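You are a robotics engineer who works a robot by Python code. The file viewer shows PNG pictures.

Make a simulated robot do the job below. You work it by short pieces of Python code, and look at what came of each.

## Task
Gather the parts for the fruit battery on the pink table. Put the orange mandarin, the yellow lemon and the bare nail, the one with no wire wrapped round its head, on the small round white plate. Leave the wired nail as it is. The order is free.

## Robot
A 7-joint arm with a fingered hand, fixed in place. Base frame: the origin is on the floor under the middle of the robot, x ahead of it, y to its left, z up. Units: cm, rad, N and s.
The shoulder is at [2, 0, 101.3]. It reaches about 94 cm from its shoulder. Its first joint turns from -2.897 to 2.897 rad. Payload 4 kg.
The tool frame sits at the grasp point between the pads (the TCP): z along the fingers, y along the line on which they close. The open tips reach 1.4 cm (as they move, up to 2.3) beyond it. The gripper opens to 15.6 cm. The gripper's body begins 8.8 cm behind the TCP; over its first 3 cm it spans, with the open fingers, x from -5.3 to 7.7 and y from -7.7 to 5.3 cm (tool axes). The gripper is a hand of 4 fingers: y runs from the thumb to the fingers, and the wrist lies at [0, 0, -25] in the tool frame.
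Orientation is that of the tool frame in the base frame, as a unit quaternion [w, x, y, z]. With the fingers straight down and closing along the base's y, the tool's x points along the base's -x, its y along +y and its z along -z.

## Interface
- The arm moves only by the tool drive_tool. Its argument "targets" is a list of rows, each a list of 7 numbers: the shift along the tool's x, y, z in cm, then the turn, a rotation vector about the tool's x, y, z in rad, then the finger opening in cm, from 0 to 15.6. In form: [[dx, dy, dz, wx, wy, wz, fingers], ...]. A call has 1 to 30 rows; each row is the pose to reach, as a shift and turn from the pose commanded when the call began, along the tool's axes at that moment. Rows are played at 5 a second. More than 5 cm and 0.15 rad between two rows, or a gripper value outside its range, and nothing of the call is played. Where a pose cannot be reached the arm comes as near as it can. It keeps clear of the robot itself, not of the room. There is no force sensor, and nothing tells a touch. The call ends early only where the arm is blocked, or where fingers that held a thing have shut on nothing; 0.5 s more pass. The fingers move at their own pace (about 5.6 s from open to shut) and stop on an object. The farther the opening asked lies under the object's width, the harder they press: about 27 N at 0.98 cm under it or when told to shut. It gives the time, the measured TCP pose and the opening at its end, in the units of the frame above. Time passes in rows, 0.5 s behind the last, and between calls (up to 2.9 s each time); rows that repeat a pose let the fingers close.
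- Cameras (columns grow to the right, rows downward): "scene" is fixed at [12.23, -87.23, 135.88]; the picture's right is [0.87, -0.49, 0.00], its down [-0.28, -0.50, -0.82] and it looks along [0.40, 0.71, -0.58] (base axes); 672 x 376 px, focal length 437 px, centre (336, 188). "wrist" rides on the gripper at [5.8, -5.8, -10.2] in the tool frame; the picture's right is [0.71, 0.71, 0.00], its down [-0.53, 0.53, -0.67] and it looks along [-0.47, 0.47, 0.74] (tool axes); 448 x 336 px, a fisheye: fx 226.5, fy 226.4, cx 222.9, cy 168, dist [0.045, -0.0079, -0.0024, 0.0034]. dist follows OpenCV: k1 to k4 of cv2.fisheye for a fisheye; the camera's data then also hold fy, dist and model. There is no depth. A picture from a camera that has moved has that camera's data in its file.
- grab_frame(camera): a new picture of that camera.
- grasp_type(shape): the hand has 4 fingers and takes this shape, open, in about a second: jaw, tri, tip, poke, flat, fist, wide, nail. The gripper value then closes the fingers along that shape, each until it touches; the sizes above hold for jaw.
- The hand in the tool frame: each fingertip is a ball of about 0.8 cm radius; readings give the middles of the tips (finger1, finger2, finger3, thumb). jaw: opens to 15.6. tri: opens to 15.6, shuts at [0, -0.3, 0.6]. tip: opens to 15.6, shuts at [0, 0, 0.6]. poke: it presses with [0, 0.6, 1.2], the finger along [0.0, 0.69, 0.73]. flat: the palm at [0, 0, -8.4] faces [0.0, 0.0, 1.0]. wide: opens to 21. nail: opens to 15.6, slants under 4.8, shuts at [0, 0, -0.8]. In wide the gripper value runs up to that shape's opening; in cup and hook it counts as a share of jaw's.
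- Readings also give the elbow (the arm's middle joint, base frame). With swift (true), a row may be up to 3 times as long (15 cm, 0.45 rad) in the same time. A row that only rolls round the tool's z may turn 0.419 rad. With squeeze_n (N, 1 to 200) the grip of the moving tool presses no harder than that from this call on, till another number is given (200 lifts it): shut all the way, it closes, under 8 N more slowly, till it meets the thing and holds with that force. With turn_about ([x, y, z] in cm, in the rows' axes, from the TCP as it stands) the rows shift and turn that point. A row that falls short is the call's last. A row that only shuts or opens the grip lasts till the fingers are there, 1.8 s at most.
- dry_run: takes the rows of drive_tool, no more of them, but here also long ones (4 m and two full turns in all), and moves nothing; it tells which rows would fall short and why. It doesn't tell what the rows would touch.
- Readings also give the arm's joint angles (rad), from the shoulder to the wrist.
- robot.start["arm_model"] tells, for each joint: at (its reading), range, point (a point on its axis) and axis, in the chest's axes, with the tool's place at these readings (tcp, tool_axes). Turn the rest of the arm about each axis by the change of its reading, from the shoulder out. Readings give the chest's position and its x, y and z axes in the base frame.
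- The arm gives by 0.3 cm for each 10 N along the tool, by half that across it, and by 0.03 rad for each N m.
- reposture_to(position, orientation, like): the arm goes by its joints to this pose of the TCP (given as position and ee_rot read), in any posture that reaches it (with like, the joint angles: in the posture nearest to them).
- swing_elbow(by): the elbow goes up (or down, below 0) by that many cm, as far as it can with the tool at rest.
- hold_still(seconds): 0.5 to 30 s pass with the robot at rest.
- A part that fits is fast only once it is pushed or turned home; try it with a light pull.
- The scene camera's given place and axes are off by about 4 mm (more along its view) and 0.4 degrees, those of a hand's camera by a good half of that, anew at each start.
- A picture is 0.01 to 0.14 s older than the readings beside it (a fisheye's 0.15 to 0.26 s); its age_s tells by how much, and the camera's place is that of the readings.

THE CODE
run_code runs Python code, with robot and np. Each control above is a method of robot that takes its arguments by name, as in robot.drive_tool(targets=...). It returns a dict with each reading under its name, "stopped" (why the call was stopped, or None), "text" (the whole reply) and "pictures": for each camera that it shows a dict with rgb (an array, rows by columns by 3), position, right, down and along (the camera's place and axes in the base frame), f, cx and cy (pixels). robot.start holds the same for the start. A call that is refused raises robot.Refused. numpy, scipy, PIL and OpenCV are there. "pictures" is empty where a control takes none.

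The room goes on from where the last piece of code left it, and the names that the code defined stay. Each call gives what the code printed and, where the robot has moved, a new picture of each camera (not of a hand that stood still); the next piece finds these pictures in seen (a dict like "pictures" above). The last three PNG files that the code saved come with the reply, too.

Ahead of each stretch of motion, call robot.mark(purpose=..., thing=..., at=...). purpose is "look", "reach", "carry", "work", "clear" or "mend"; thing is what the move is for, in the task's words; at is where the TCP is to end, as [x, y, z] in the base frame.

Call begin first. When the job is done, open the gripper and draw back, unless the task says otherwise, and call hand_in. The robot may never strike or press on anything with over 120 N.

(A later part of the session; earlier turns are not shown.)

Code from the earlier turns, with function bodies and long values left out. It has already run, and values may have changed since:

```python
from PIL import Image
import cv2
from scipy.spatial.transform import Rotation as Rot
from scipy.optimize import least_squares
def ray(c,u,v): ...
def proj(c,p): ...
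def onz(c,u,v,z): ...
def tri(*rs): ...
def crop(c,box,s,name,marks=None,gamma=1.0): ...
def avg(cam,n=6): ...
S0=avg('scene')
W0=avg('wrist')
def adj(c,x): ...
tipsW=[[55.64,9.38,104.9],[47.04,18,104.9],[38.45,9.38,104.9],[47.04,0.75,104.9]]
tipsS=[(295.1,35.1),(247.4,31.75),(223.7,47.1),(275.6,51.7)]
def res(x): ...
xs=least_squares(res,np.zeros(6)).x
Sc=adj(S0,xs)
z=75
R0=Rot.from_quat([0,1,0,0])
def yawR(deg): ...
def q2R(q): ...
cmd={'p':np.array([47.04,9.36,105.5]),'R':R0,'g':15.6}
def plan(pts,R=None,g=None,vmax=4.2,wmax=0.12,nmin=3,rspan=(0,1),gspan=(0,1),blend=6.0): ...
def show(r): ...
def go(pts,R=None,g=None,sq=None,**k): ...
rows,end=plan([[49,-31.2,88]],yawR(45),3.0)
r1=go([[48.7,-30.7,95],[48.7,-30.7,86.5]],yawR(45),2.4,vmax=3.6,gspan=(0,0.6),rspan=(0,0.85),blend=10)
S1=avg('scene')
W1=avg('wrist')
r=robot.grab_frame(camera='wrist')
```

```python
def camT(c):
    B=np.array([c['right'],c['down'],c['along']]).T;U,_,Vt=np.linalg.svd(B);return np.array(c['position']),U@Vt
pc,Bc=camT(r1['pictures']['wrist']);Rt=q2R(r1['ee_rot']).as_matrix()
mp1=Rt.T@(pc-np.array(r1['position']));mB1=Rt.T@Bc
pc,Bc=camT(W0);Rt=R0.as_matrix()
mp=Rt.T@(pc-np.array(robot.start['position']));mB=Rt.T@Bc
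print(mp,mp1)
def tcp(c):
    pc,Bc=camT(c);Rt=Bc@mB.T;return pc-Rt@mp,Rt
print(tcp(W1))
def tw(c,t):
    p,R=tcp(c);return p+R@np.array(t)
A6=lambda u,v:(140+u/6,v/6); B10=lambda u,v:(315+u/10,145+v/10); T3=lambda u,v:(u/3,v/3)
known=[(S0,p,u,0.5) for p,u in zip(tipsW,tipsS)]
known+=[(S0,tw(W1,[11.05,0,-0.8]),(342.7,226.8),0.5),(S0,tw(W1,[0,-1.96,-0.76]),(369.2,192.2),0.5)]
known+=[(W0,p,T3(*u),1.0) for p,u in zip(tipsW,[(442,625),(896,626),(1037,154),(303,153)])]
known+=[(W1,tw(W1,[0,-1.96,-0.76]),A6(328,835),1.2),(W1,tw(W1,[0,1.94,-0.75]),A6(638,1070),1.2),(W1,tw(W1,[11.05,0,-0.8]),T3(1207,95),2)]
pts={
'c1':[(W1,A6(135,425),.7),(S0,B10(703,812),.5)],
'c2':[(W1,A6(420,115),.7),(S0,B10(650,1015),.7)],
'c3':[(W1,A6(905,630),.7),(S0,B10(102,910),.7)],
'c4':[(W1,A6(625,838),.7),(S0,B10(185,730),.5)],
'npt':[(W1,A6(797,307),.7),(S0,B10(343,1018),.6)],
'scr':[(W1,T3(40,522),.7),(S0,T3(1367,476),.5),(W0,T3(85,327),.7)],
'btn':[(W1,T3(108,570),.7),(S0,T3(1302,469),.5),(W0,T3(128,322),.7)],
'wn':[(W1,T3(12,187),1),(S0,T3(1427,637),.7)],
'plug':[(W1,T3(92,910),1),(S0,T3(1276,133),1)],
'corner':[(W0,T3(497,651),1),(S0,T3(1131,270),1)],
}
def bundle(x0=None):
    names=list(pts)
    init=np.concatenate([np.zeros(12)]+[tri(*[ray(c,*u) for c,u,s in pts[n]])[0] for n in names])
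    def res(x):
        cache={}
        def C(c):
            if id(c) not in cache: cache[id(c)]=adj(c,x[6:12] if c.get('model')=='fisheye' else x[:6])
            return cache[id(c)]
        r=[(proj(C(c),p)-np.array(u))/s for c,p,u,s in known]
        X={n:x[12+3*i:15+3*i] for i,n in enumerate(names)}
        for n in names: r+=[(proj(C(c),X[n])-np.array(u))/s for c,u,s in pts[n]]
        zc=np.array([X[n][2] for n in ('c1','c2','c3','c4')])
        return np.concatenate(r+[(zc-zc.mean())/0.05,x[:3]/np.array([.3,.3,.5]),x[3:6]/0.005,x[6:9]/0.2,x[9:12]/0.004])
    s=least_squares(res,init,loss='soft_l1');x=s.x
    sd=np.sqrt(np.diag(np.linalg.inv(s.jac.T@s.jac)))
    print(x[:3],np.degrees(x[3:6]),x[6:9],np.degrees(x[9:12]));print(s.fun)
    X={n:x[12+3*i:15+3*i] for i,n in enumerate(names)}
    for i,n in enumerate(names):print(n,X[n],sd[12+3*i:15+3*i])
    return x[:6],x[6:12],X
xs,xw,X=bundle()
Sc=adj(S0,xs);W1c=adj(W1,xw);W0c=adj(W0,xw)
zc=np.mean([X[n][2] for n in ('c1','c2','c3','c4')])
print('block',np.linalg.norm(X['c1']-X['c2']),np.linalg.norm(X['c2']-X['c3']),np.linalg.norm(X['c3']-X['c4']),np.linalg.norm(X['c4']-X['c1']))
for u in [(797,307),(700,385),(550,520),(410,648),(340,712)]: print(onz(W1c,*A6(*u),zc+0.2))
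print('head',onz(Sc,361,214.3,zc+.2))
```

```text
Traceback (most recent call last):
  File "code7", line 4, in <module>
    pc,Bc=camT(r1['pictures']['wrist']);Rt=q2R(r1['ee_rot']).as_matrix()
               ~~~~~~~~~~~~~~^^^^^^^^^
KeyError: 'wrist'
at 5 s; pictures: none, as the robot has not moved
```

```python
pc,Bc=camT(W0);Rt=R0.as_matrix()
mp=Rt.T@(pc-np.array(robot.start['position']));mB=Rt.T@Bc
print(mp)
def tcp(c):
    pc,Bc=camT(c);Rt=Bc@mB.T;return pc-Rt@mp,Rt
print(tcp(W1))
def tw(c,t):
    p,R=tcp(c);return p+R@np.array(t)
A6=lambda u,v:(140+u/6,v/6); B10=lambda u,v:(315+u/10,145+v/10); T3=lambda u,v:(u/3,v/3)
known=[(S0,p,u,0.5) for p,u in zip(tipsW,tipsS)]
known+=[(S0,tw(W1,[11.05,0,-0.8]),(342.7,226.8),0.5),(S0,tw(W1,[0,-1.96,-0.76]),(369.2,192.2),0.5)]
known+=[(W0,p,T3(*u),1.0) for p,u in zip(tipsW,[(442,625),(896,626),(1037,154),(303,153)])]
known+=[(W1,tw(W1,[0,-1.96,-0.76]),A6(328,835),1.2),(W1,tw(W1,[0,1.94,-0.75]),A6(638,1070),1.2),(W1,tw(W1,[11.05,0,-0.8]),T3(1207,95),2)]
pts={
'c1':[(W1,A6(135,425),.7),(S0,B10(703,812),.5)],
'c2':[(W1,A6(420,115),.7),(S0,B10(650,1015),.7)],
'c3':[(W1,A6(905,630),.7),(S0,B10(102,910),.7)],
'c4':[(W1,A6(625,838),.7),(S0,B10(185,730),.5)],
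'npt':[(W1,A6(797,307),.7),(S0,B10(343,1018),.6)],
'scr':[(W1,T3(40,522),.7),(S0,T3(1367,476),.5),(W0,T3(85,327),.7)],
'btn':[(W1,T3(108,570),.7),(S0,T3(1302,469),.5),(W0,T3(128,322),.7)],
'wn':[(W1,T3(12,187),1),(S0,T3(1427,637),.7)],
'plug':[(W1,T3(92,910),1),(S0,T3(1276,133),1)],
'corner':[(W0,T3(497,651),1),(S0,T3(1131,270),1)],
}
def bundle(x0=None):
    names=list(pts)
    init=np.concatenate([np.zeros(12)]+[tri(*[ray(c,*u) for c,u,s in pts[n]])[0] for n in names])
    def res(x):
        cache={}
        def C(c):
            if id(c) not in cache: cache[id(c)]=adj(c,x[6:12] if c.get('model')=='fisheye' else x[:6])
            return cache[id(c)]
        r=[(proj(C(c),p)-np.array(u))/s for c,p,u,s in known]
        X={n:x[12+3*i:15+3*i] for i,n in enumerate(names)}
        for n in names: r+=[(proj(C(c),X[n])-np.array(u))/s for c,u,s in pts[n]]
        zc=np.array([X[n][2] for n in ('c1','c2','c3','c4')])
        return np.concatenate(r+[(zc-zc.mean())/0.05,x[:3]/np.array([.3,.3,.5]),x[3:6]/0.005,x[6:9]/0.2,x[9:12]/0.004])
    s=least_squares(res,init,loss='soft_l1');x=s.x
    sd=np.sqrt(np.diag(np.linalg.inv(s.jac.T@s.jac)))
    print(x[:3],np.degrees(x[3:6]),x[6:9],np.degrees(x[9:12]));print(s.fun)
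    X={n:x[12+3*i:15+3*i] for i,n in enumerate(names)}
    for i,n in enumerate(names):print(n,X[n],sd[12+3*i:15+3*i])
    return x[:6],x[6:12],X
xs,xw,X=bundle()
Sc=adj(S0,xs);W1c=adj(W1,xw);W0c=adj(W0,xw)
zc=np.mean([X[n][2] for n in ('c1','c2','c3','c4')])
print('block',np.linalg.norm(X['c1']-X['c2']),np.linalg.norm(X['c2']-X['c3']),np.linalg.norm(X['c3']-X['c4']),np.linalg.norm(X['c4']-X['c1']))
for u in [(797,307),(700,385),(550,520),(410,648),(340,712)]: print(onz(W1c,*A6(*u),zc+0.2))
print('head',onz(Sc,361,214.3,zc+.2))
```

```text
[  5.85  -5.97 -10.23]
(array([ 48.51, -30.55,  86.74]), array([[-0.71, -0.71,  0.  ],
       [-0.71,  0.71,  0.  ],
       [-0.  ,  0.  , -1.  ]]))
[-0.16  0.06  1.11] [-0.39 -0.29  0.49] [0.05 0.27 0.18] [-0.06 -0.03 -0.03]
[-0.31  0.01 -0.09 -0.23  0.56  0.31  0.28 -0.3   0.45  0.02 -2.02 -2.13
  0.58 -0.31  0.04 -0.7  -0.33  0.03 -0.27 -0.14  1.51  1.06  0.19  0.19
 -2.65 -0.34 -0.41 -0.   -0.67  0.47 -0.25 -0.18 -1.   -0.04  0.07  0.31
  0.43  0.7   0.5   0.31  0.99 -0.07  0.06  0.07  0.17  0.07 -1.11  0.5
 -0.16  0.56  0.48 -0.22 -0.37  0.1   0.36 -0.53  1.35 -1.48 -0.38  0.19
 -0.22  0.47 -0.07 -0.04 -0.08 -0.03 -0.16  0.28 -0.19  0.28  0.11  0.01
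  0.05 -0.16 -0.55  0.2   2.23 -1.34 -1.02  1.69  0.24  1.33  0.9  -0.28
 -0.13 -0.13]
c1 [ 53.83 -32.66  77.73] [0.09 0.09 0.17]
c2 [ 49.55 -36.93  77.72] [0.07 0.07 0.17]
c3 [ 42.05 -29.26  77.72] [0.09 0.12 0.17]
c4 [ 46.3  -25.12  77.71] [0.09 0.16 0.17]
npt [ 44.42 -34.4   78.01] [0.07 0.09 0.2 ]
scr [ 86.73 -17.55  75.29] [0.23 0.21 0.24]
btn [ 82.85 -13.69  75.34] [0.35 0.31 0.3 ]
wn [ 75.49 -36.32  75.02] [0.38 0.18 0.36]
plug [108.28  23.79  90.35] [1.48 1.65 0.55]
corner [95.81 32.16 74.17] [0.79 0.71 0.63]
block 6.046112223929982 10.718189952562565 5.93383615367231 10.651844636376639
[ 44.4  -34.39  77.92]
[ 45.68 -33.18  77.92]
[ 47.76 -31.05  77.92]
[ 49.9  -28.92  77.92]
[ 51.07 -27.79  77.92]
head [ 51.62 -27.14  77.92]
at 5 s; pictures: none, as the robot has not moved
```

```python
mp=np.array([5.8,-5.8,-10.2])
def fixcam(c,r):
    # average the camera's given place with the one from the TCP reading
    c=dict(c);Rt=q2R(r['ee_rot']).as_matrix()
    c['position']=0.5*np.array(c['position'])+0.5*(np.array(r['position'])+Rt@mp);return c
W0o,W1o=W0,W1
W0['position']=fixcam(W0,robot.start)['position'];W1['position']=fixcam(W1,r1)['position']
print(tcp(W0)[0],tcp(W1)[0])
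tipsT=[[-8.6,0,.6],[0,8.6,.6],[8.6,0,.6],[0,-8.6,.6]]
known=[(S0,tw(W0,p),u,0.5) for p,u in zip(tipsT,tipsS)]
known+=[(S0,tw(W1,[11.05,0,-0.8]),(342.7,226.8),0.5),(S0,tw(W1,[0,-1.96,-0.76]),(369.2,192.2),0.5)]
known+=[(W0,tw(W0,p),T3(*u),1.0) for p,u in zip(tipsT,[(442,625),(896,626),(1037,154),(303,153)])]
known+=[(W1,tw(W1,[0,-1.96,-0.76]),A6(328,835),1.2),(W1,tw(W1,[0,1.94,-0.75]),A6(638,1070),1.2),(W1,tw(W1,[11.05,0,-0.8]),T3(1207,95),2)]
xs,xw,X=bundle()
Sc=adj(S0,xs);W1c=adj(W1,xw);W0c=adj(W0,xw)
zc=np.mean([X[n][2] for n in ('c1','c2','c3','c4')])
for u in [(797,307),(700,385),(550,520),(410,648),(340,712)]: print(onz(W1c,*A6(*u),zc+0.2))
print('head',onz(Sc,361,214.3,zc+.2))
# outlines
def outline(c,box,fn,s=6):
    im=np.array(Image.fromarray(c['rgb']).crop(box).resize(((box[2]-box[0])*s,(box[3]-box[1])*s),Image.BICUBIC)).astype(int)
    m=fn(im).astype(np.uint8);cs,_=cv2.findContours(m,cv2.RETR_EXTERNAL,cv2.CHAIN_APPROX_NONE)
    k=max(cs,key=cv2.contourArea)[:,0,:];return (k+0.5)/s+np.array(box[:2])
pS=outline(S0,(330,148,425,206),lambda a:a[...,2]>185)[::12]
pW0=outline(W0,(15,0,115,90),lambda a:a[...,2]>205)[::12]
pW1=outline(W1,(120,140,195,240),lambda a:a[...,2]>195)[::12]
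pW0=np.array([p for p in pW0 if p[1]>2 and (p[0]<58 or p[1]<30)]);pW1=np.array([p for p in pW1 if p[0]>145])
def rp(x):
    return np.concatenate([[np.linalg.norm(onz(c,*p,x[2])[:2]-x[:2])-x[3] for p in ps] for c,ps in ((Sc,pS),(W0c,pW0),(W1c,pW1))])
s=least_squares(rp,[63.5,-16.4,77,10],loss='soft_l1',f_scale=0.2);plate=s.x;print('plate',plate,np.std(s.fun))
lS=outline(S0,(338,258,394,306),lambda a:(a[...,1]-a[...,2]>60))[::8]
mS=outline(S0,(432,298,482,345),lambda a:(a[...,2]<0.42*a[...,0]))[::8]
crop(S0,(335,255,485,350),8,'a.png',list(lS[::3])+list(mS[::3]))
print(cv2.fitEllipse(lS.astype(np.float32)),cv2.fitEllipse(mS.astype(np.float32)))
for z in (74.8,75,75.2): print(onz(Sc,315+63.5,145+110.8,z))
```

```text
[ 47.01   9.29 105.52] [ 48.61 -30.78  86.72]
[-0.04  0.05  0.68] [-0.45 -0.28  0.37] [-0.02  0.17  0.07] [-0.08 -0.07 -0.09]
[-0.53  0.11  0.05 -0.31  0.64  0.16 -0.03 -0.31  0.96 -0.09 -1.66 -1.94
  0.38 -0.39 -0.15 -0.69 -0.09 -0.2  -0.09 -0.02  1.28  0.99  0.04  0.22
 -2.54 -0.42 -0.44  0.02 -0.72  0.58 -0.26 -0.17 -1.06  0.02  0.11  0.34
  0.55  0.66  0.54  0.32  1.11 -0.09  0.07  0.09  0.2   0.09 -1.07  0.44
 -0.26  0.67  0.33 -0.07 -0.34  0.08  0.33 -0.51  1.17 -1.27 -0.47  0.24
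 -0.27  0.6  -0.01 -0.01 -0.02 -0.01 -0.15  0.27 -0.18  0.27  0.13  0.02
  0.03 -0.18 -0.14  0.16  1.35 -1.58 -0.97  1.3  -0.08  0.84  0.35 -0.33
 -0.32 -0.4 ]
c1 [ 53.95 -32.85  77.65] [0.09 0.09 0.18]
c2 [ 49.65 -37.13  77.64] [0.07 0.07 0.18]
c3 [ 42.13 -29.46  77.64] [0.09 0.12 0.18]
c4 [ 46.39 -25.3   77.63] [0.09 0.16 0.18]
npt [ 44.51 -34.61  77.93] [0.07 0.09 0.2 ]
scr [ 86.92 -17.7   75.25] [0.22 0.2  0.24]
btn [ 83.03 -13.83  75.3 ] [0.31 0.29 0.28]
wn [ 75.71 -36.51  74.95] [0.39 0.18 0.38]
plug [108.32  23.6   90.42] [1.46 1.64 0.54]
corner [95.99 32.17 74.07] [0.79 0.71 0.63]
[ 44.49 -34.59  77.84]
[ 45.78 -33.38  77.84]
[ 47.86 -31.25  77.84]
[ 50.   -29.11  77.84]
[ 51.17 -27.97  77.84]
head [ 51.73 -27.31  77.84]
plate [ 63.71 -15.53  76.76  10.  ] 0.08419243253875182
((366.00189208984375, 281.6421203613281), (35.34968185424805, 42.15100860595703), 73.77985382080078) ((456.4187316894531, 323.531982421875), (32.76650619506836, 35.35700988769531), 98.72703552246094)
[ 49.87 -36.8   74.8 ]
[ 49.74 -36.97  75.  ]
[ 49.62 -37.13  75.2 ]
at 5 s; pictures: a.png
```

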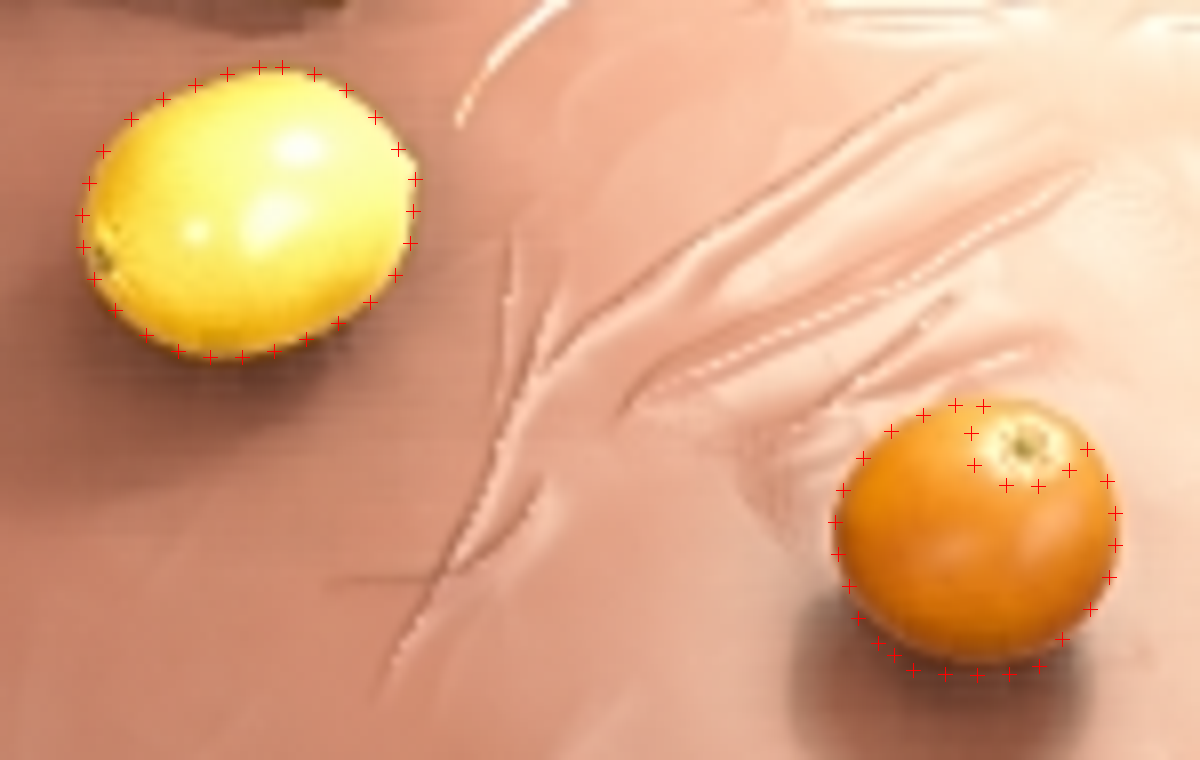

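```python
robot.mark(purpose='reach',thing='bare nail',at=[48.45,-30.7,77.6])
r2=go([[48.5,-30.62,78.2]],g=1.45,vmax=2.2,gspan=(0,0.5))
S2=avg('scene');W2=avg('wrist');W2['position']=fixcam(W2,r2)['position']
print(tcp(W2))
W2c=adj(W2,xw)
crop(W2,(110,50,350,260),5,'a.png',[proj(W2c,X[n]) for n in ('c1','c2','c3','c4','npt')]+[proj(W2c,tw(W2,t)) for t in r2['fingertips']])
crop(S2,(310,170,420,300),9,'b.png')
```

```text
{'stopped': None, 'clock': 6.3, 'position': [48.41, -30.62, 78.13], 'ee_rot': [0.0, -0.381, 0.924, 0.001], 'grip_width': 1.42, 'fingertips': [[11.4, 0.0, -1.12], [0.0, 1.4, -0.78], [-11.41, -0.01, -1.22], [0.1, -1.53, -0.81]], 'joint angles': [1.36, 1.349, 1.396, 1.489, 1.81, -1.422, 0.88], 'elbow': [12.45, -30.38, 107.92]}
(array([ 48.51, -30.7 ,  78.2 ]), array([[-0.71, -0.71,  0.  ],
       [-0.71,  0.71, -0.  ],
       [ 0.  , -0.  , -1.  ]]))
at 6 s; pictures: scene, wrist, a.png, b.png
```

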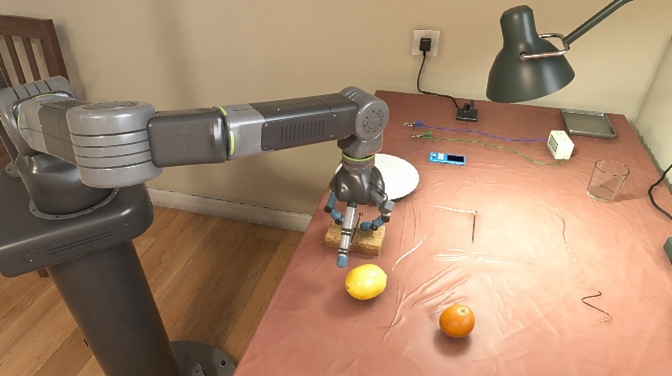

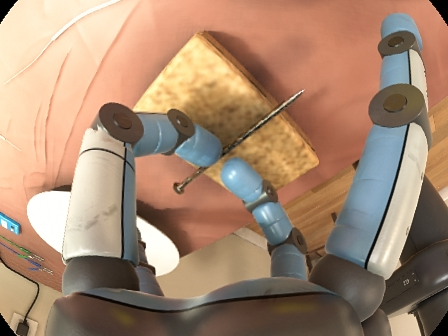

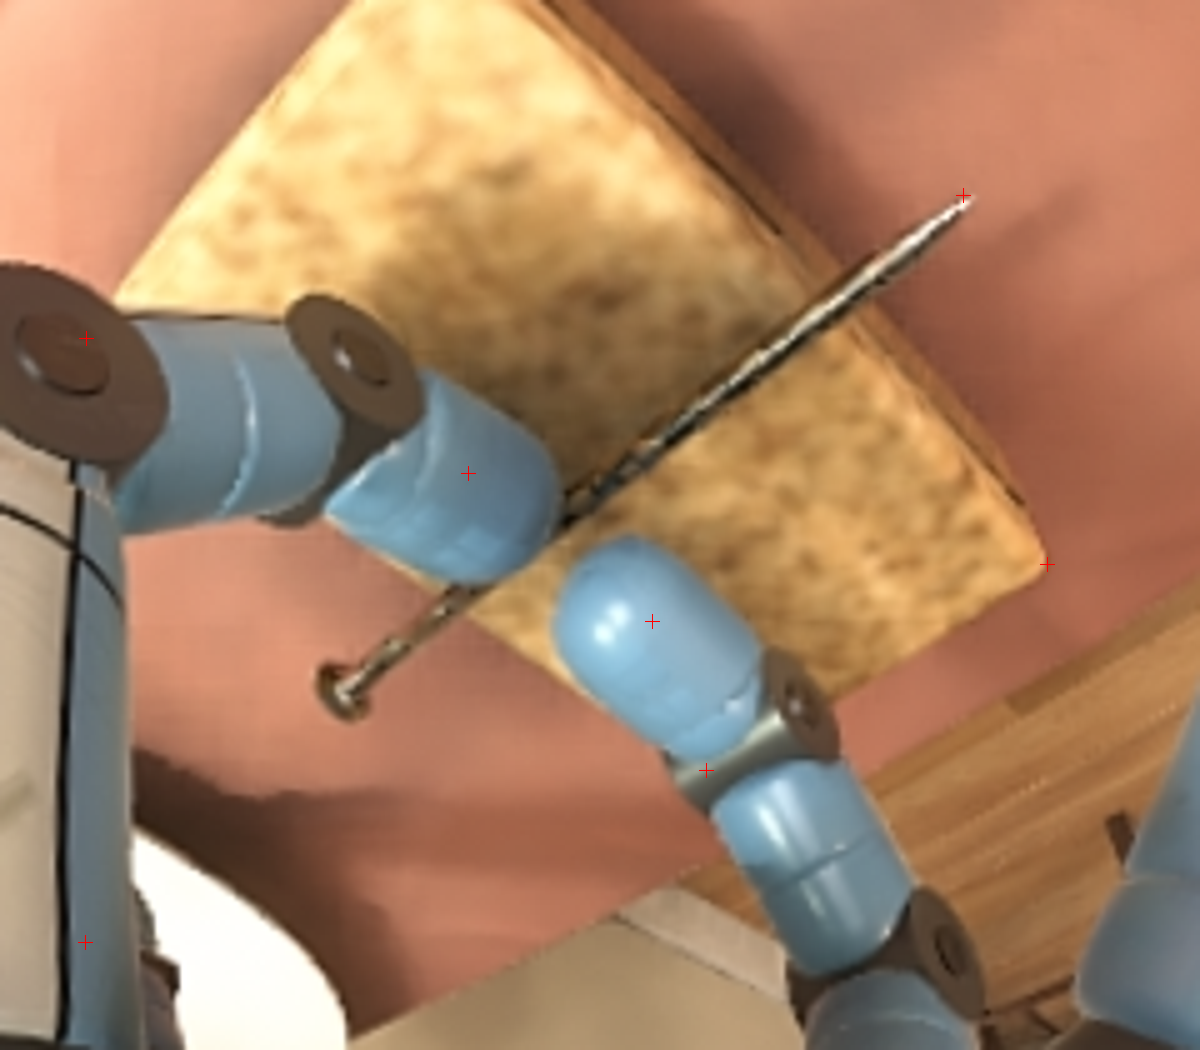

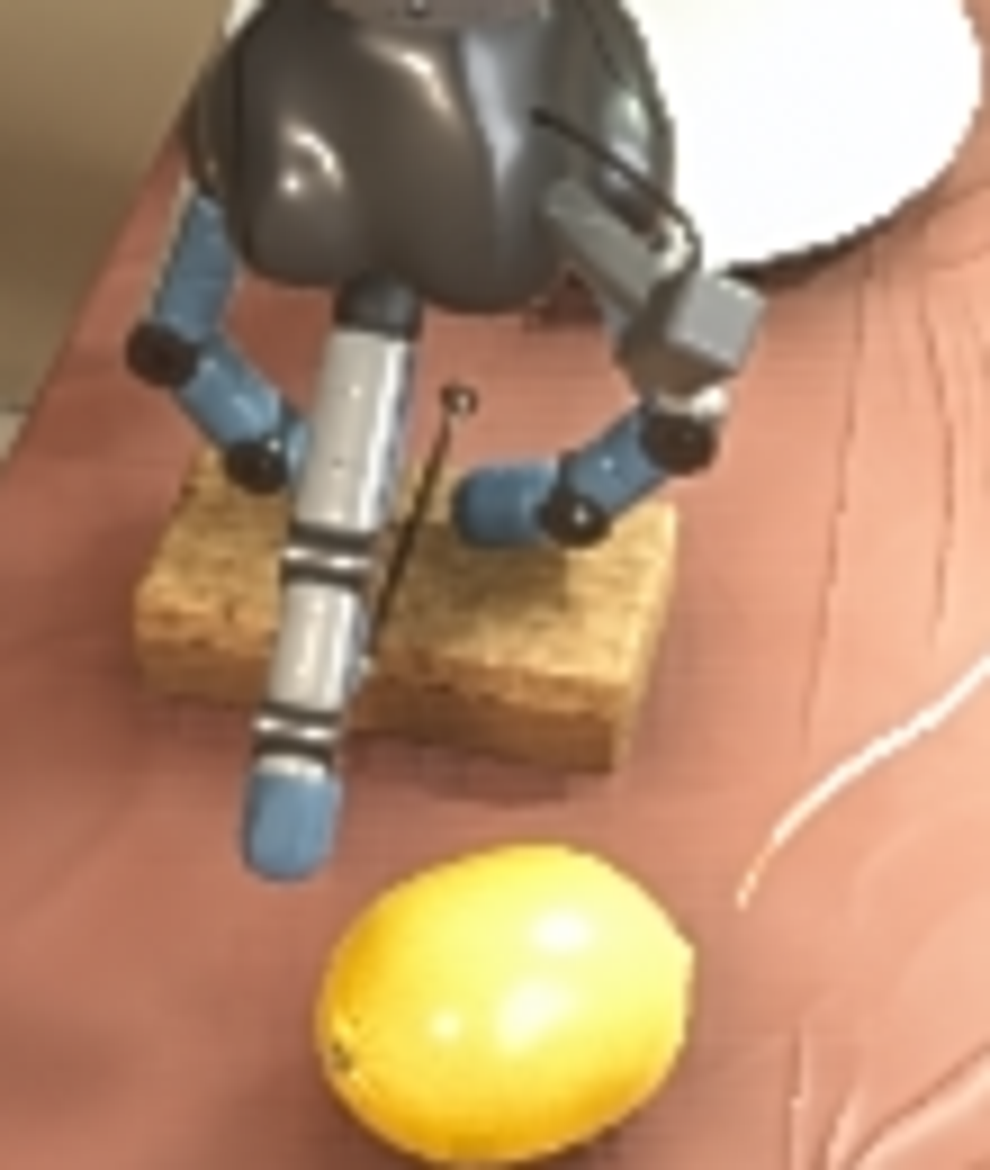

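```python
A5=lambda u,v:(110+u/5,50+v/5)
pts['npt'].append((W2,A5(970,198),.7))
pts['c3'].append((W2,A5(1047,565),1))
pts['head']=[(W2,A5(342,692),.7),(S0,B10(460,693),.5)]
known.append((S0,tw(W2,[11.4,0,-1.15]),(310+287/9,170+838/9),.5))
xs,xw,X=bundle()
Sc=adj(S0,xs);W1c=adj(W1,xw);W2c=adj(W2,xw)
p,R=tcp(W2)
for n in ('npt','head','c3'):print(n,R.T@(X[n]-p))
for z in (77.7,77.85,78.0):
    print(z,[R.T@(onz(W2c,*A5(*u),z)-p) for u in [(970,198),(800,331),(620,472),(420,628),(342,692)]])
```

```text
[-0.03  0.05  0.75] [-0.44 -0.29  0.37] [-0.02  0.16  0.07] [-0.11 -0.04 -0.09]
[-0.52  0.1   0.01 -0.31  0.54  0.15 -0.07 -0.32  0.96  0.18 -1.59 -1.74
  0.35 -0.42 -0.2  -0.75 -0.08 -0.17 -0.12 -0.04  1.29  1.    0.03  0.2
 -2.53 -0.38  0.04 -0.27 -0.44  0.03 -0.69  0.63 -0.26 -0.16 -1.02  0.03
  0.1   0.35  0.62  0.68  0.03  0.02  0.54  0.36  1.18 -0.04  0.77  0.16
  0.17 -0.23 -0.33 -0.14 -1.06  0.54 -0.23  0.78  0.33 -0.07 -0.35  0.15
  0.36 -0.42  1.16 -1.27 -0.54  0.26 -0.3   0.7  -0.01 -0.   -0.01 -0.
 -0.14  0.26 -0.17  0.26 -0.    0.02  0.01  0.05  0.13  0.02  0.02 -0.17
 -0.1   0.17  1.5  -1.54 -1.    1.28 -0.12  0.81  0.35 -0.47 -0.17 -0.37]
c1 [ 53.93 -32.86  77.69] [0.09 0.09 0.14]
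c2 [ 49.65 -37.13  77.68] [0.07 0.07 0.14]
c3 [ 42.14 -29.47  77.68] [0.08 0.11 0.14]
c4 [ 46.39 -25.32  77.67] [0.09 0.15 0.14]
npt [ 44.49 -34.63  78.04] [0.06 0.07 0.15]
scr [ 86.92 -17.66  75.24] [0.22 0.2  0.23]
btn [ 83.04 -13.79  75.29] [0.31 0.28 0.27]
wn [ 75.67 -36.5   74.97] [0.39 0.18 0.38]
plug [108.32  23.63  90.41] [1.46 1.63 0.53]
corner [95.99 32.22 74.07] [0.78 0.71 0.62]
head [ 51.56 -27.55  78.1 ] [0.14 0.38 0.35]
npt [5.62 0.06 0.16]
head [-4.38  0.08  0.1 ]
c3 [3.64 5.37 0.52]
77.7 [array([5.62, 0.26, 0.5 ]), array([3.3 , 0.29, 0.5 ]), array([0.6, 0.3, 0.5]), array([-3.01,  0.28,  0.5 ]), array([-4.77,  0.31,  0.5 ])]
77.85 [array([5.63, 0.18, 0.35]), array([3.33, 0.2 , 0.35]), array([0.67, 0.21, 0.35]), array([-2.89,  0.2 ,  0.35]), array([-4.63,  0.22,  0.35])]
78.0 [array([5.63, 0.1 , 0.2 ]), array([3.36, 0.12, 0.2 ]), array([0.74, 0.13, 0.2 ]), array([-2.77,  0.12,  0.2 ]), array([-4.48,  0.14,  0.2 ])]
at 6 s; pictures: none, as the robot has not moved
```

```python
def rel(rows,sq=None,**kw):
    rows=np.array(rows,float)
    if sq is not None: kw['squeeze_n']=sq
    r=robot.drive_tool(targets=rows.tolist(),**kw)
    cmd['p']=cmd['p']+cmd['R'].apply(rows[-1,:3]);cmd['R']=cmd['R']*Rot.from_rotvec(rows[-1,3:6]);cmd['g']=rows[-1,6]
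    show(r);return r
r3=rel([[0.1,0.15,0.35,0,0,0,1.45],[0.15,0.17,0.62,0,0,0,1.45],[0.15,0.17,0.68,0,0,0,1.45],[0.15,0.17,0.68,0,0,0,0]],sq=5)
print(cmd['p']);print(r3['text'])
W3=avg('wrist',3);print(tcp(W3)[0])
crop(W3,(110,50,350,260),5,'a.png')
```

```text
{'stopped': None, 'clock': 8.6, 'position': [48.28, -30.63, 77.83], 'ee_rot': [0.0, -0.382, 0.924, 0.0], 'grip_width': 0.16, 'fingertips': [[10.39, 0.02, -0.29], [0.01, 0.72, -0.87], [-10.42, 0.03, -0.26], [0.05, -0.73, -0.87]], 'joint angles': [1.367, 1.351, 1.393, 1.499, 1.805, -1.412, 0.881], 'elbow': [12.22, -30.41, 107.75]}
[ 48.27 -30.61  77.52]
clock: 8.6
position: [48.28, -30.63, 77.83]
ee_rot: [0.0, -0.382, 0.924, 0.0]
grip_width: 0.16
shape: nail
fingertips: [[10.39, 0.02, -0.29], [0.01, 0.72, -0.87], [-10.42, 0.03, -0.26], [0.05, -0.73, -0.87]]
joint angles: [1.367, 1.351, 1.393, 1.499, 1.805, -1.412, 0.881]
elbow: [12.22, -30.41, 107.75]
joints allow a turn about the tool's z of: [2.618, -3.84]
chest position: [0.02, 0.08, 101.25]
chest axes: [[1.0, 0.0, 0.0001], [0.0, 1.0, -0.0001], [-0.0001, 0.0001, 1.0]]
[ 48.41 -30.76  77.95]
at 9 s; pictures: scene, wrist, a.png
```

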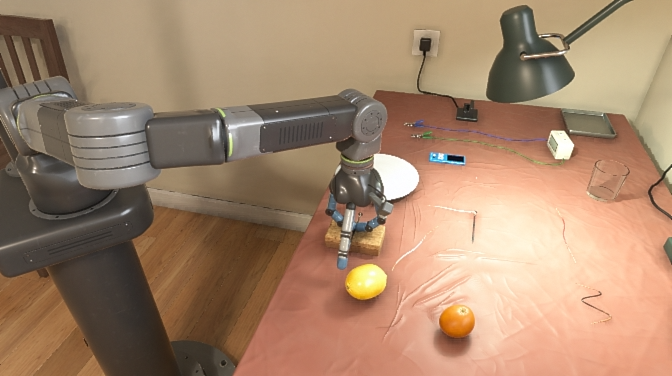

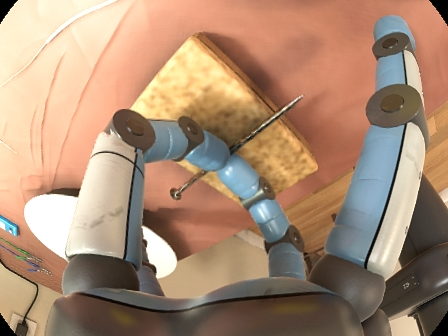

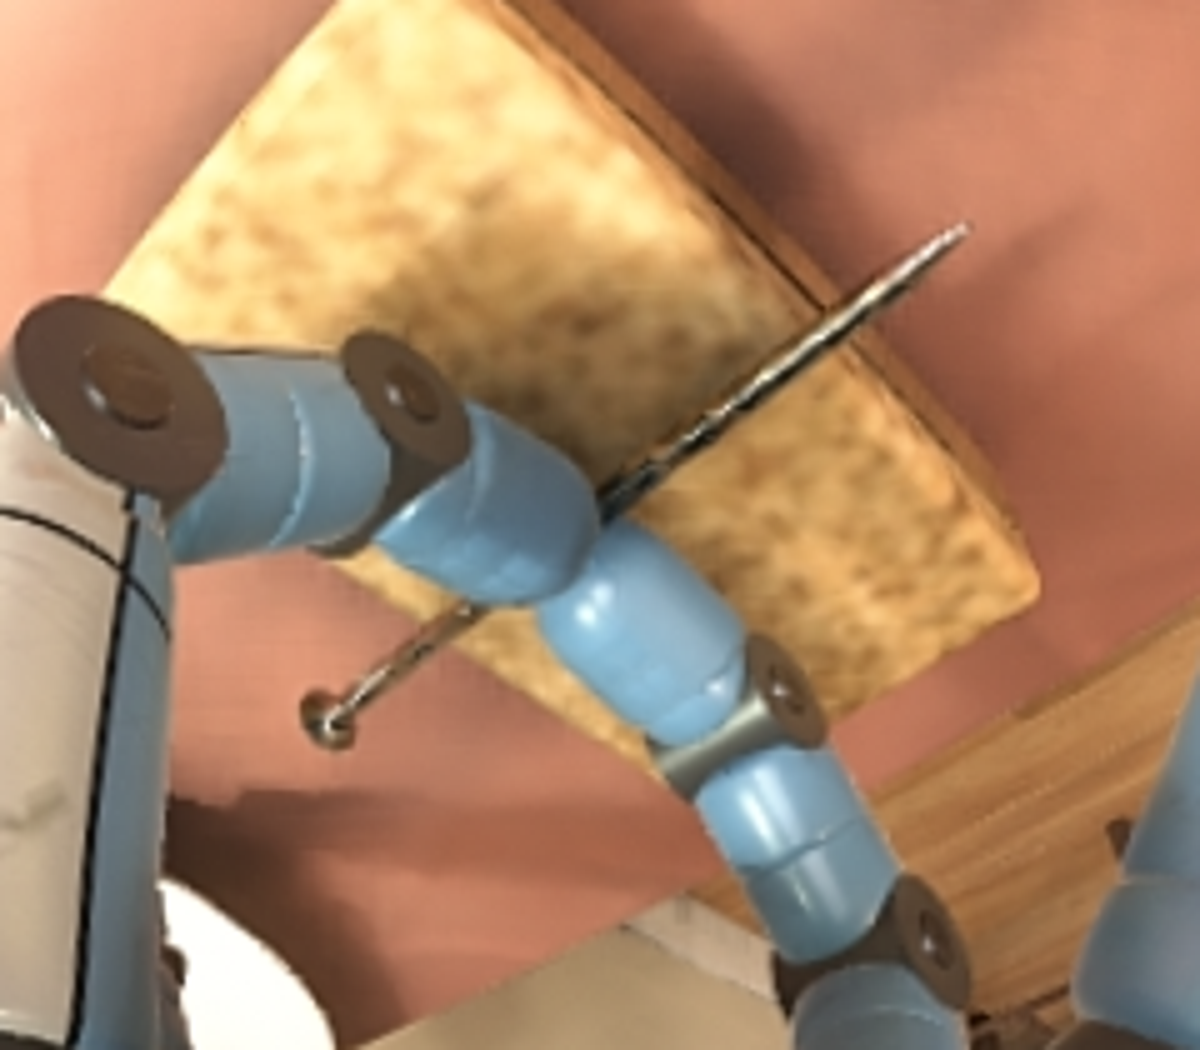

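```python
robot.mark(purpose='carry',thing='bare nail',at=[61.0,-12.8,76.4])
r4=rel([[0,0,-0.8*i,0,0,0,0] for i in range(1,6)])
W4=avg('wrist',3);S4=avg('scene');print(tcp(W4)[0],cmd['p'])
crop(W4,(110,50,350,260),5,'a.png')
crop(S4,(310,150,430,290),8,'b.png')
```

```text
{'stopped': None, 'clock': 10.1, 'position': [48.31, -30.69, 81.46], 'ee_rot': [-0.001, -0.382, 0.924, 0.001], 'grip_width': 0.04, 'fingertips': [[9.39, -0.03, 0.32], [0.01, 0.72, -0.87], [-9.38, 0.05, 0.32], [0.05, -0.73, -0.87]], 'joint angles': [1.372, 1.299, 1.431, 1.489, 1.855, -1.459, 0.869], 'elbow': [11.93, -30.55, 109.71]}
[ 48.26 -30.73  81.5 ] [ 48.27 -30.61  81.52]
at 10 s; pictures: scene, wrist, a.png, b.png
```

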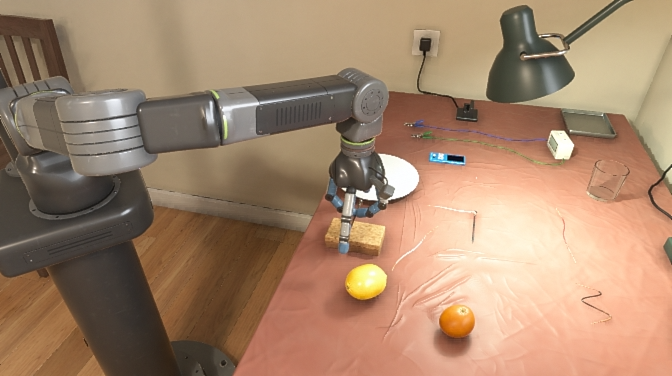

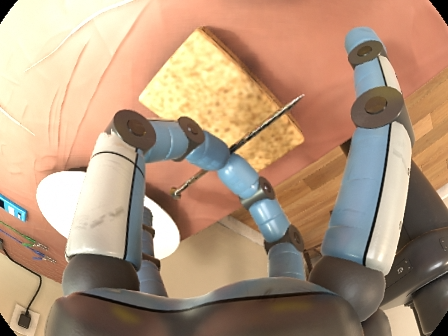

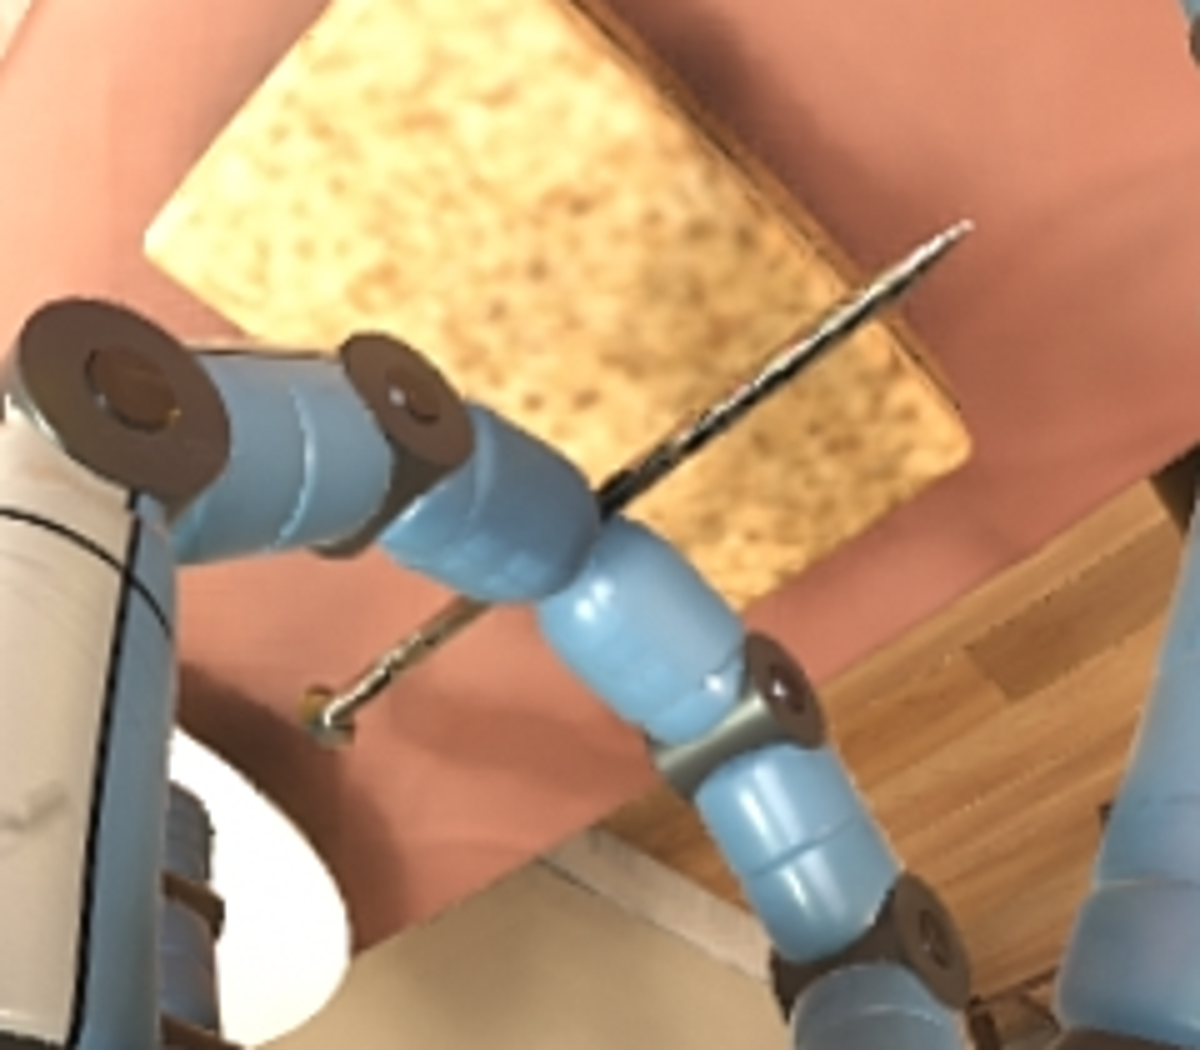

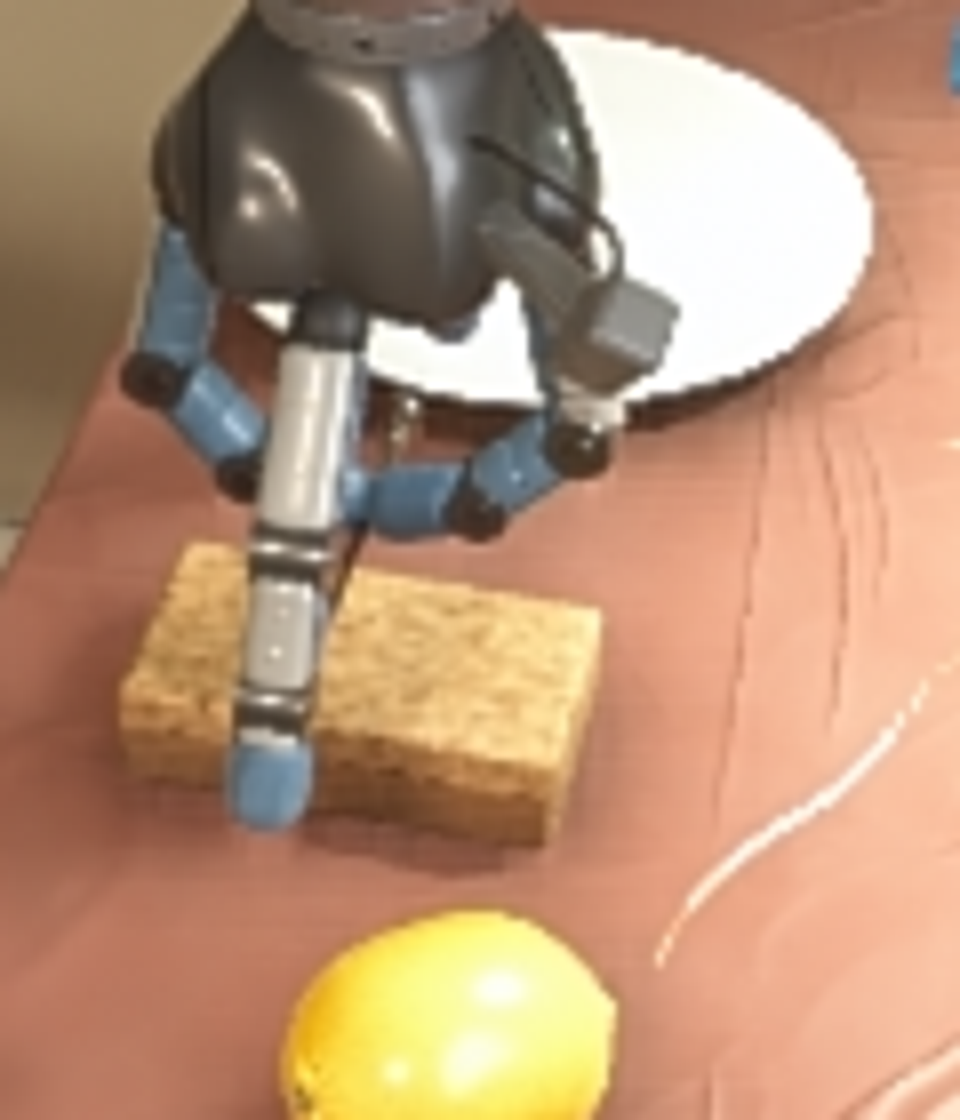

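```python
g=robot.grab_frame(camera='wrist');print({k:v for k,v in g.items() if k!='pictures'})
W5=avg('wrist',3)
print(robot.dry_run(targets=[[0,0,0,0,0,0,0]])['text'])
crop(W5,(0,0,448,336),3,'a.png')
a=S2['rgb'][145:210,330:425].astype(float);b=S0['rgb'][145:210,330:425].astype(float)
im=np.vstack([((a-190)/65*255).clip(0,255),((b-225)/30*255).clip(0,255)]).astype(np.uint8)
Image.fromarray(im).resize((950,1300),Image.BICUBIC).save('b.png')
```

```text
{'stopped': None, 'text': 'taken', 'taken': ''}
every row is in reach
fingertips at the last pose, as now bent (base frame): [[41.7, -37.3, 81.3], [47.8, -30.2, 82.5], [54.9, -24.0, 81.3], [48.8, -31.2, 82.5]]
at 10 s; pictures: scene, wrist, a.png, b.png
```

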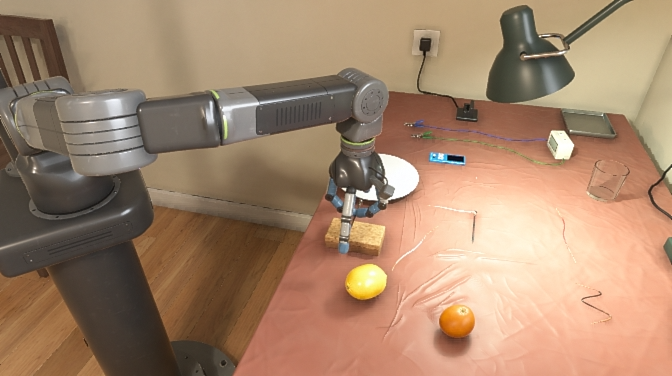

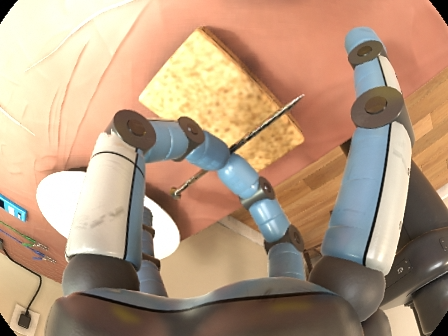

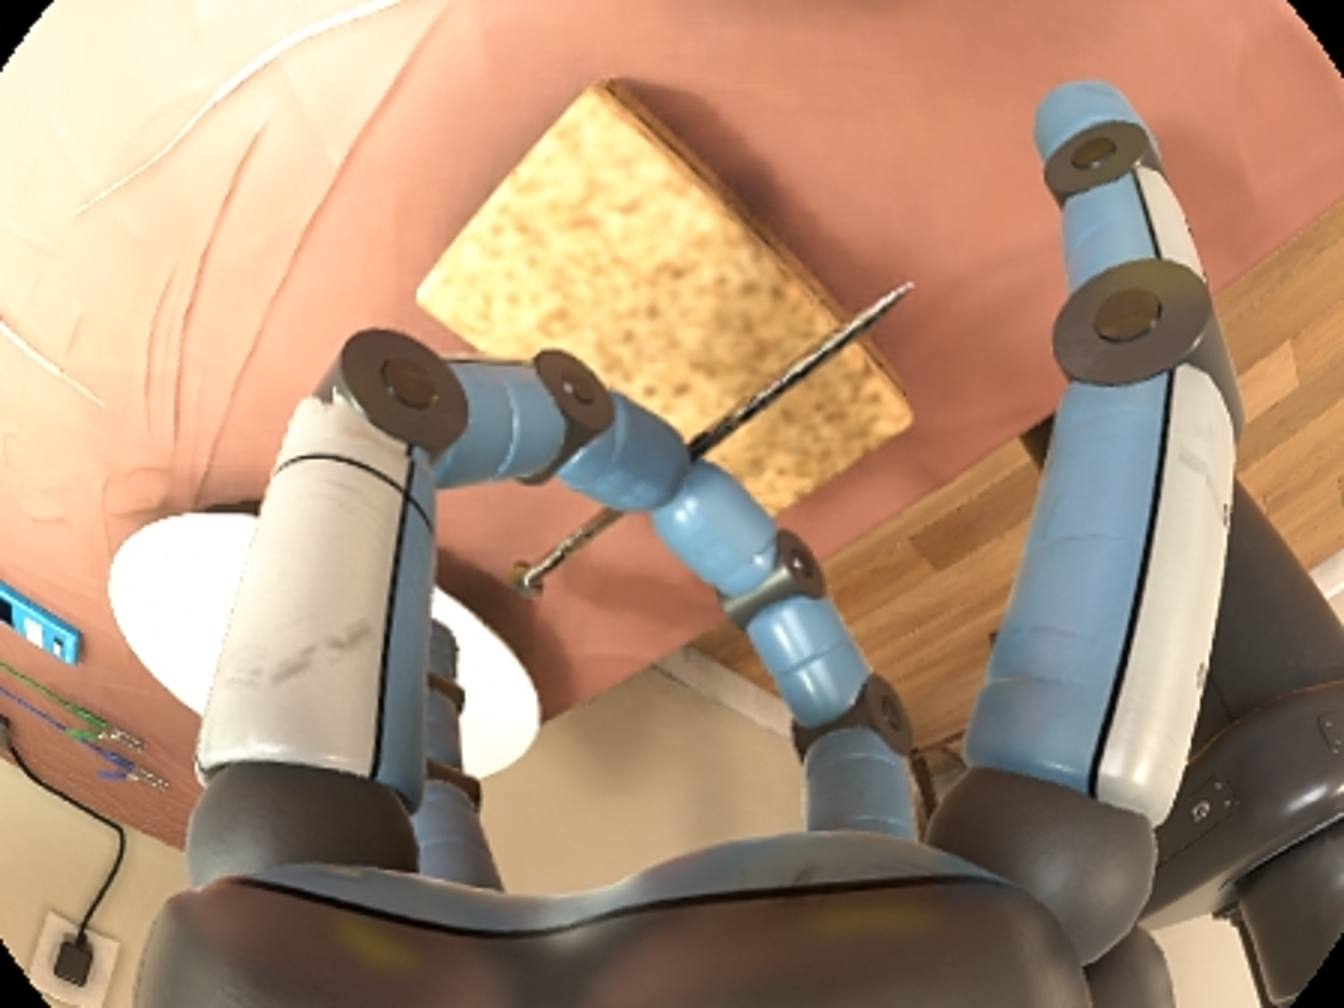

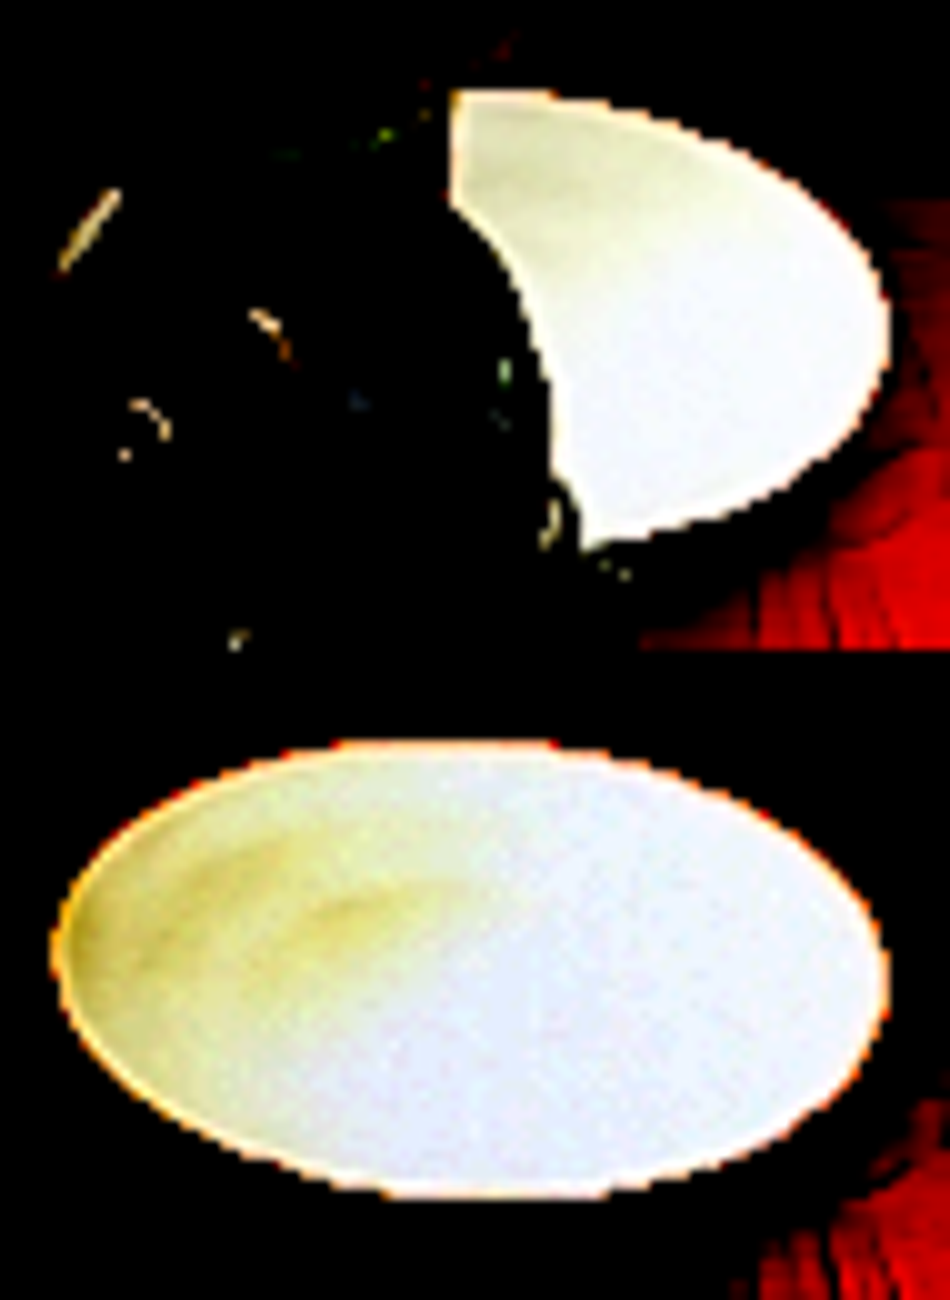

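```python
C=np.array([63.7,-15.5,0]);a=np.array([1,1,0])/2**.5;b=np.array([-1,1,0])/2**.5;Z=np.array([0,0,1.])
tn=C+4.6*b+0.1*a
robot.mark(purpose='carry',thing='bare nail',at=(tn+76.2*Z).tolist())
r5=go([tn-4*a+82*Z,tn+79.3*Z],vmax=2.8)
W5=avg('wrist',3);S5=avg('scene');W5['position']=fixcam(W5,r5)['position'];print(tcp(W5)[0],cmd['p'])
crop(W5,(0,0,448,336),3,'a.png')
crop(S5,(300,100,440,220),8,'b.png')
```

```text
{'stopped': None, 'clock': 12.5, 'position': [60.49, -12.31, 79.28], 'ee_rot': [-0.001, -0.382, 0.924, 0.002], 'grip_width': 0.04, 'fingertips': [[9.39, -0.03, 0.32], [0.01, 0.72, -0.87], [-9.38, 0.05, 0.32], [0.05, -0.73, -0.87]], 'joint angles': [0.869, 1.356, 1.377, 1.276, 1.836, -1.456, 1.157], 'elbow': [25.33, -22.21, 107.57]}
[ 60.55 -12.31  79.26] [ 60.52 -12.18  79.3 ]
at 12 s; pictures: scene, wrist, a.png, b.png
```

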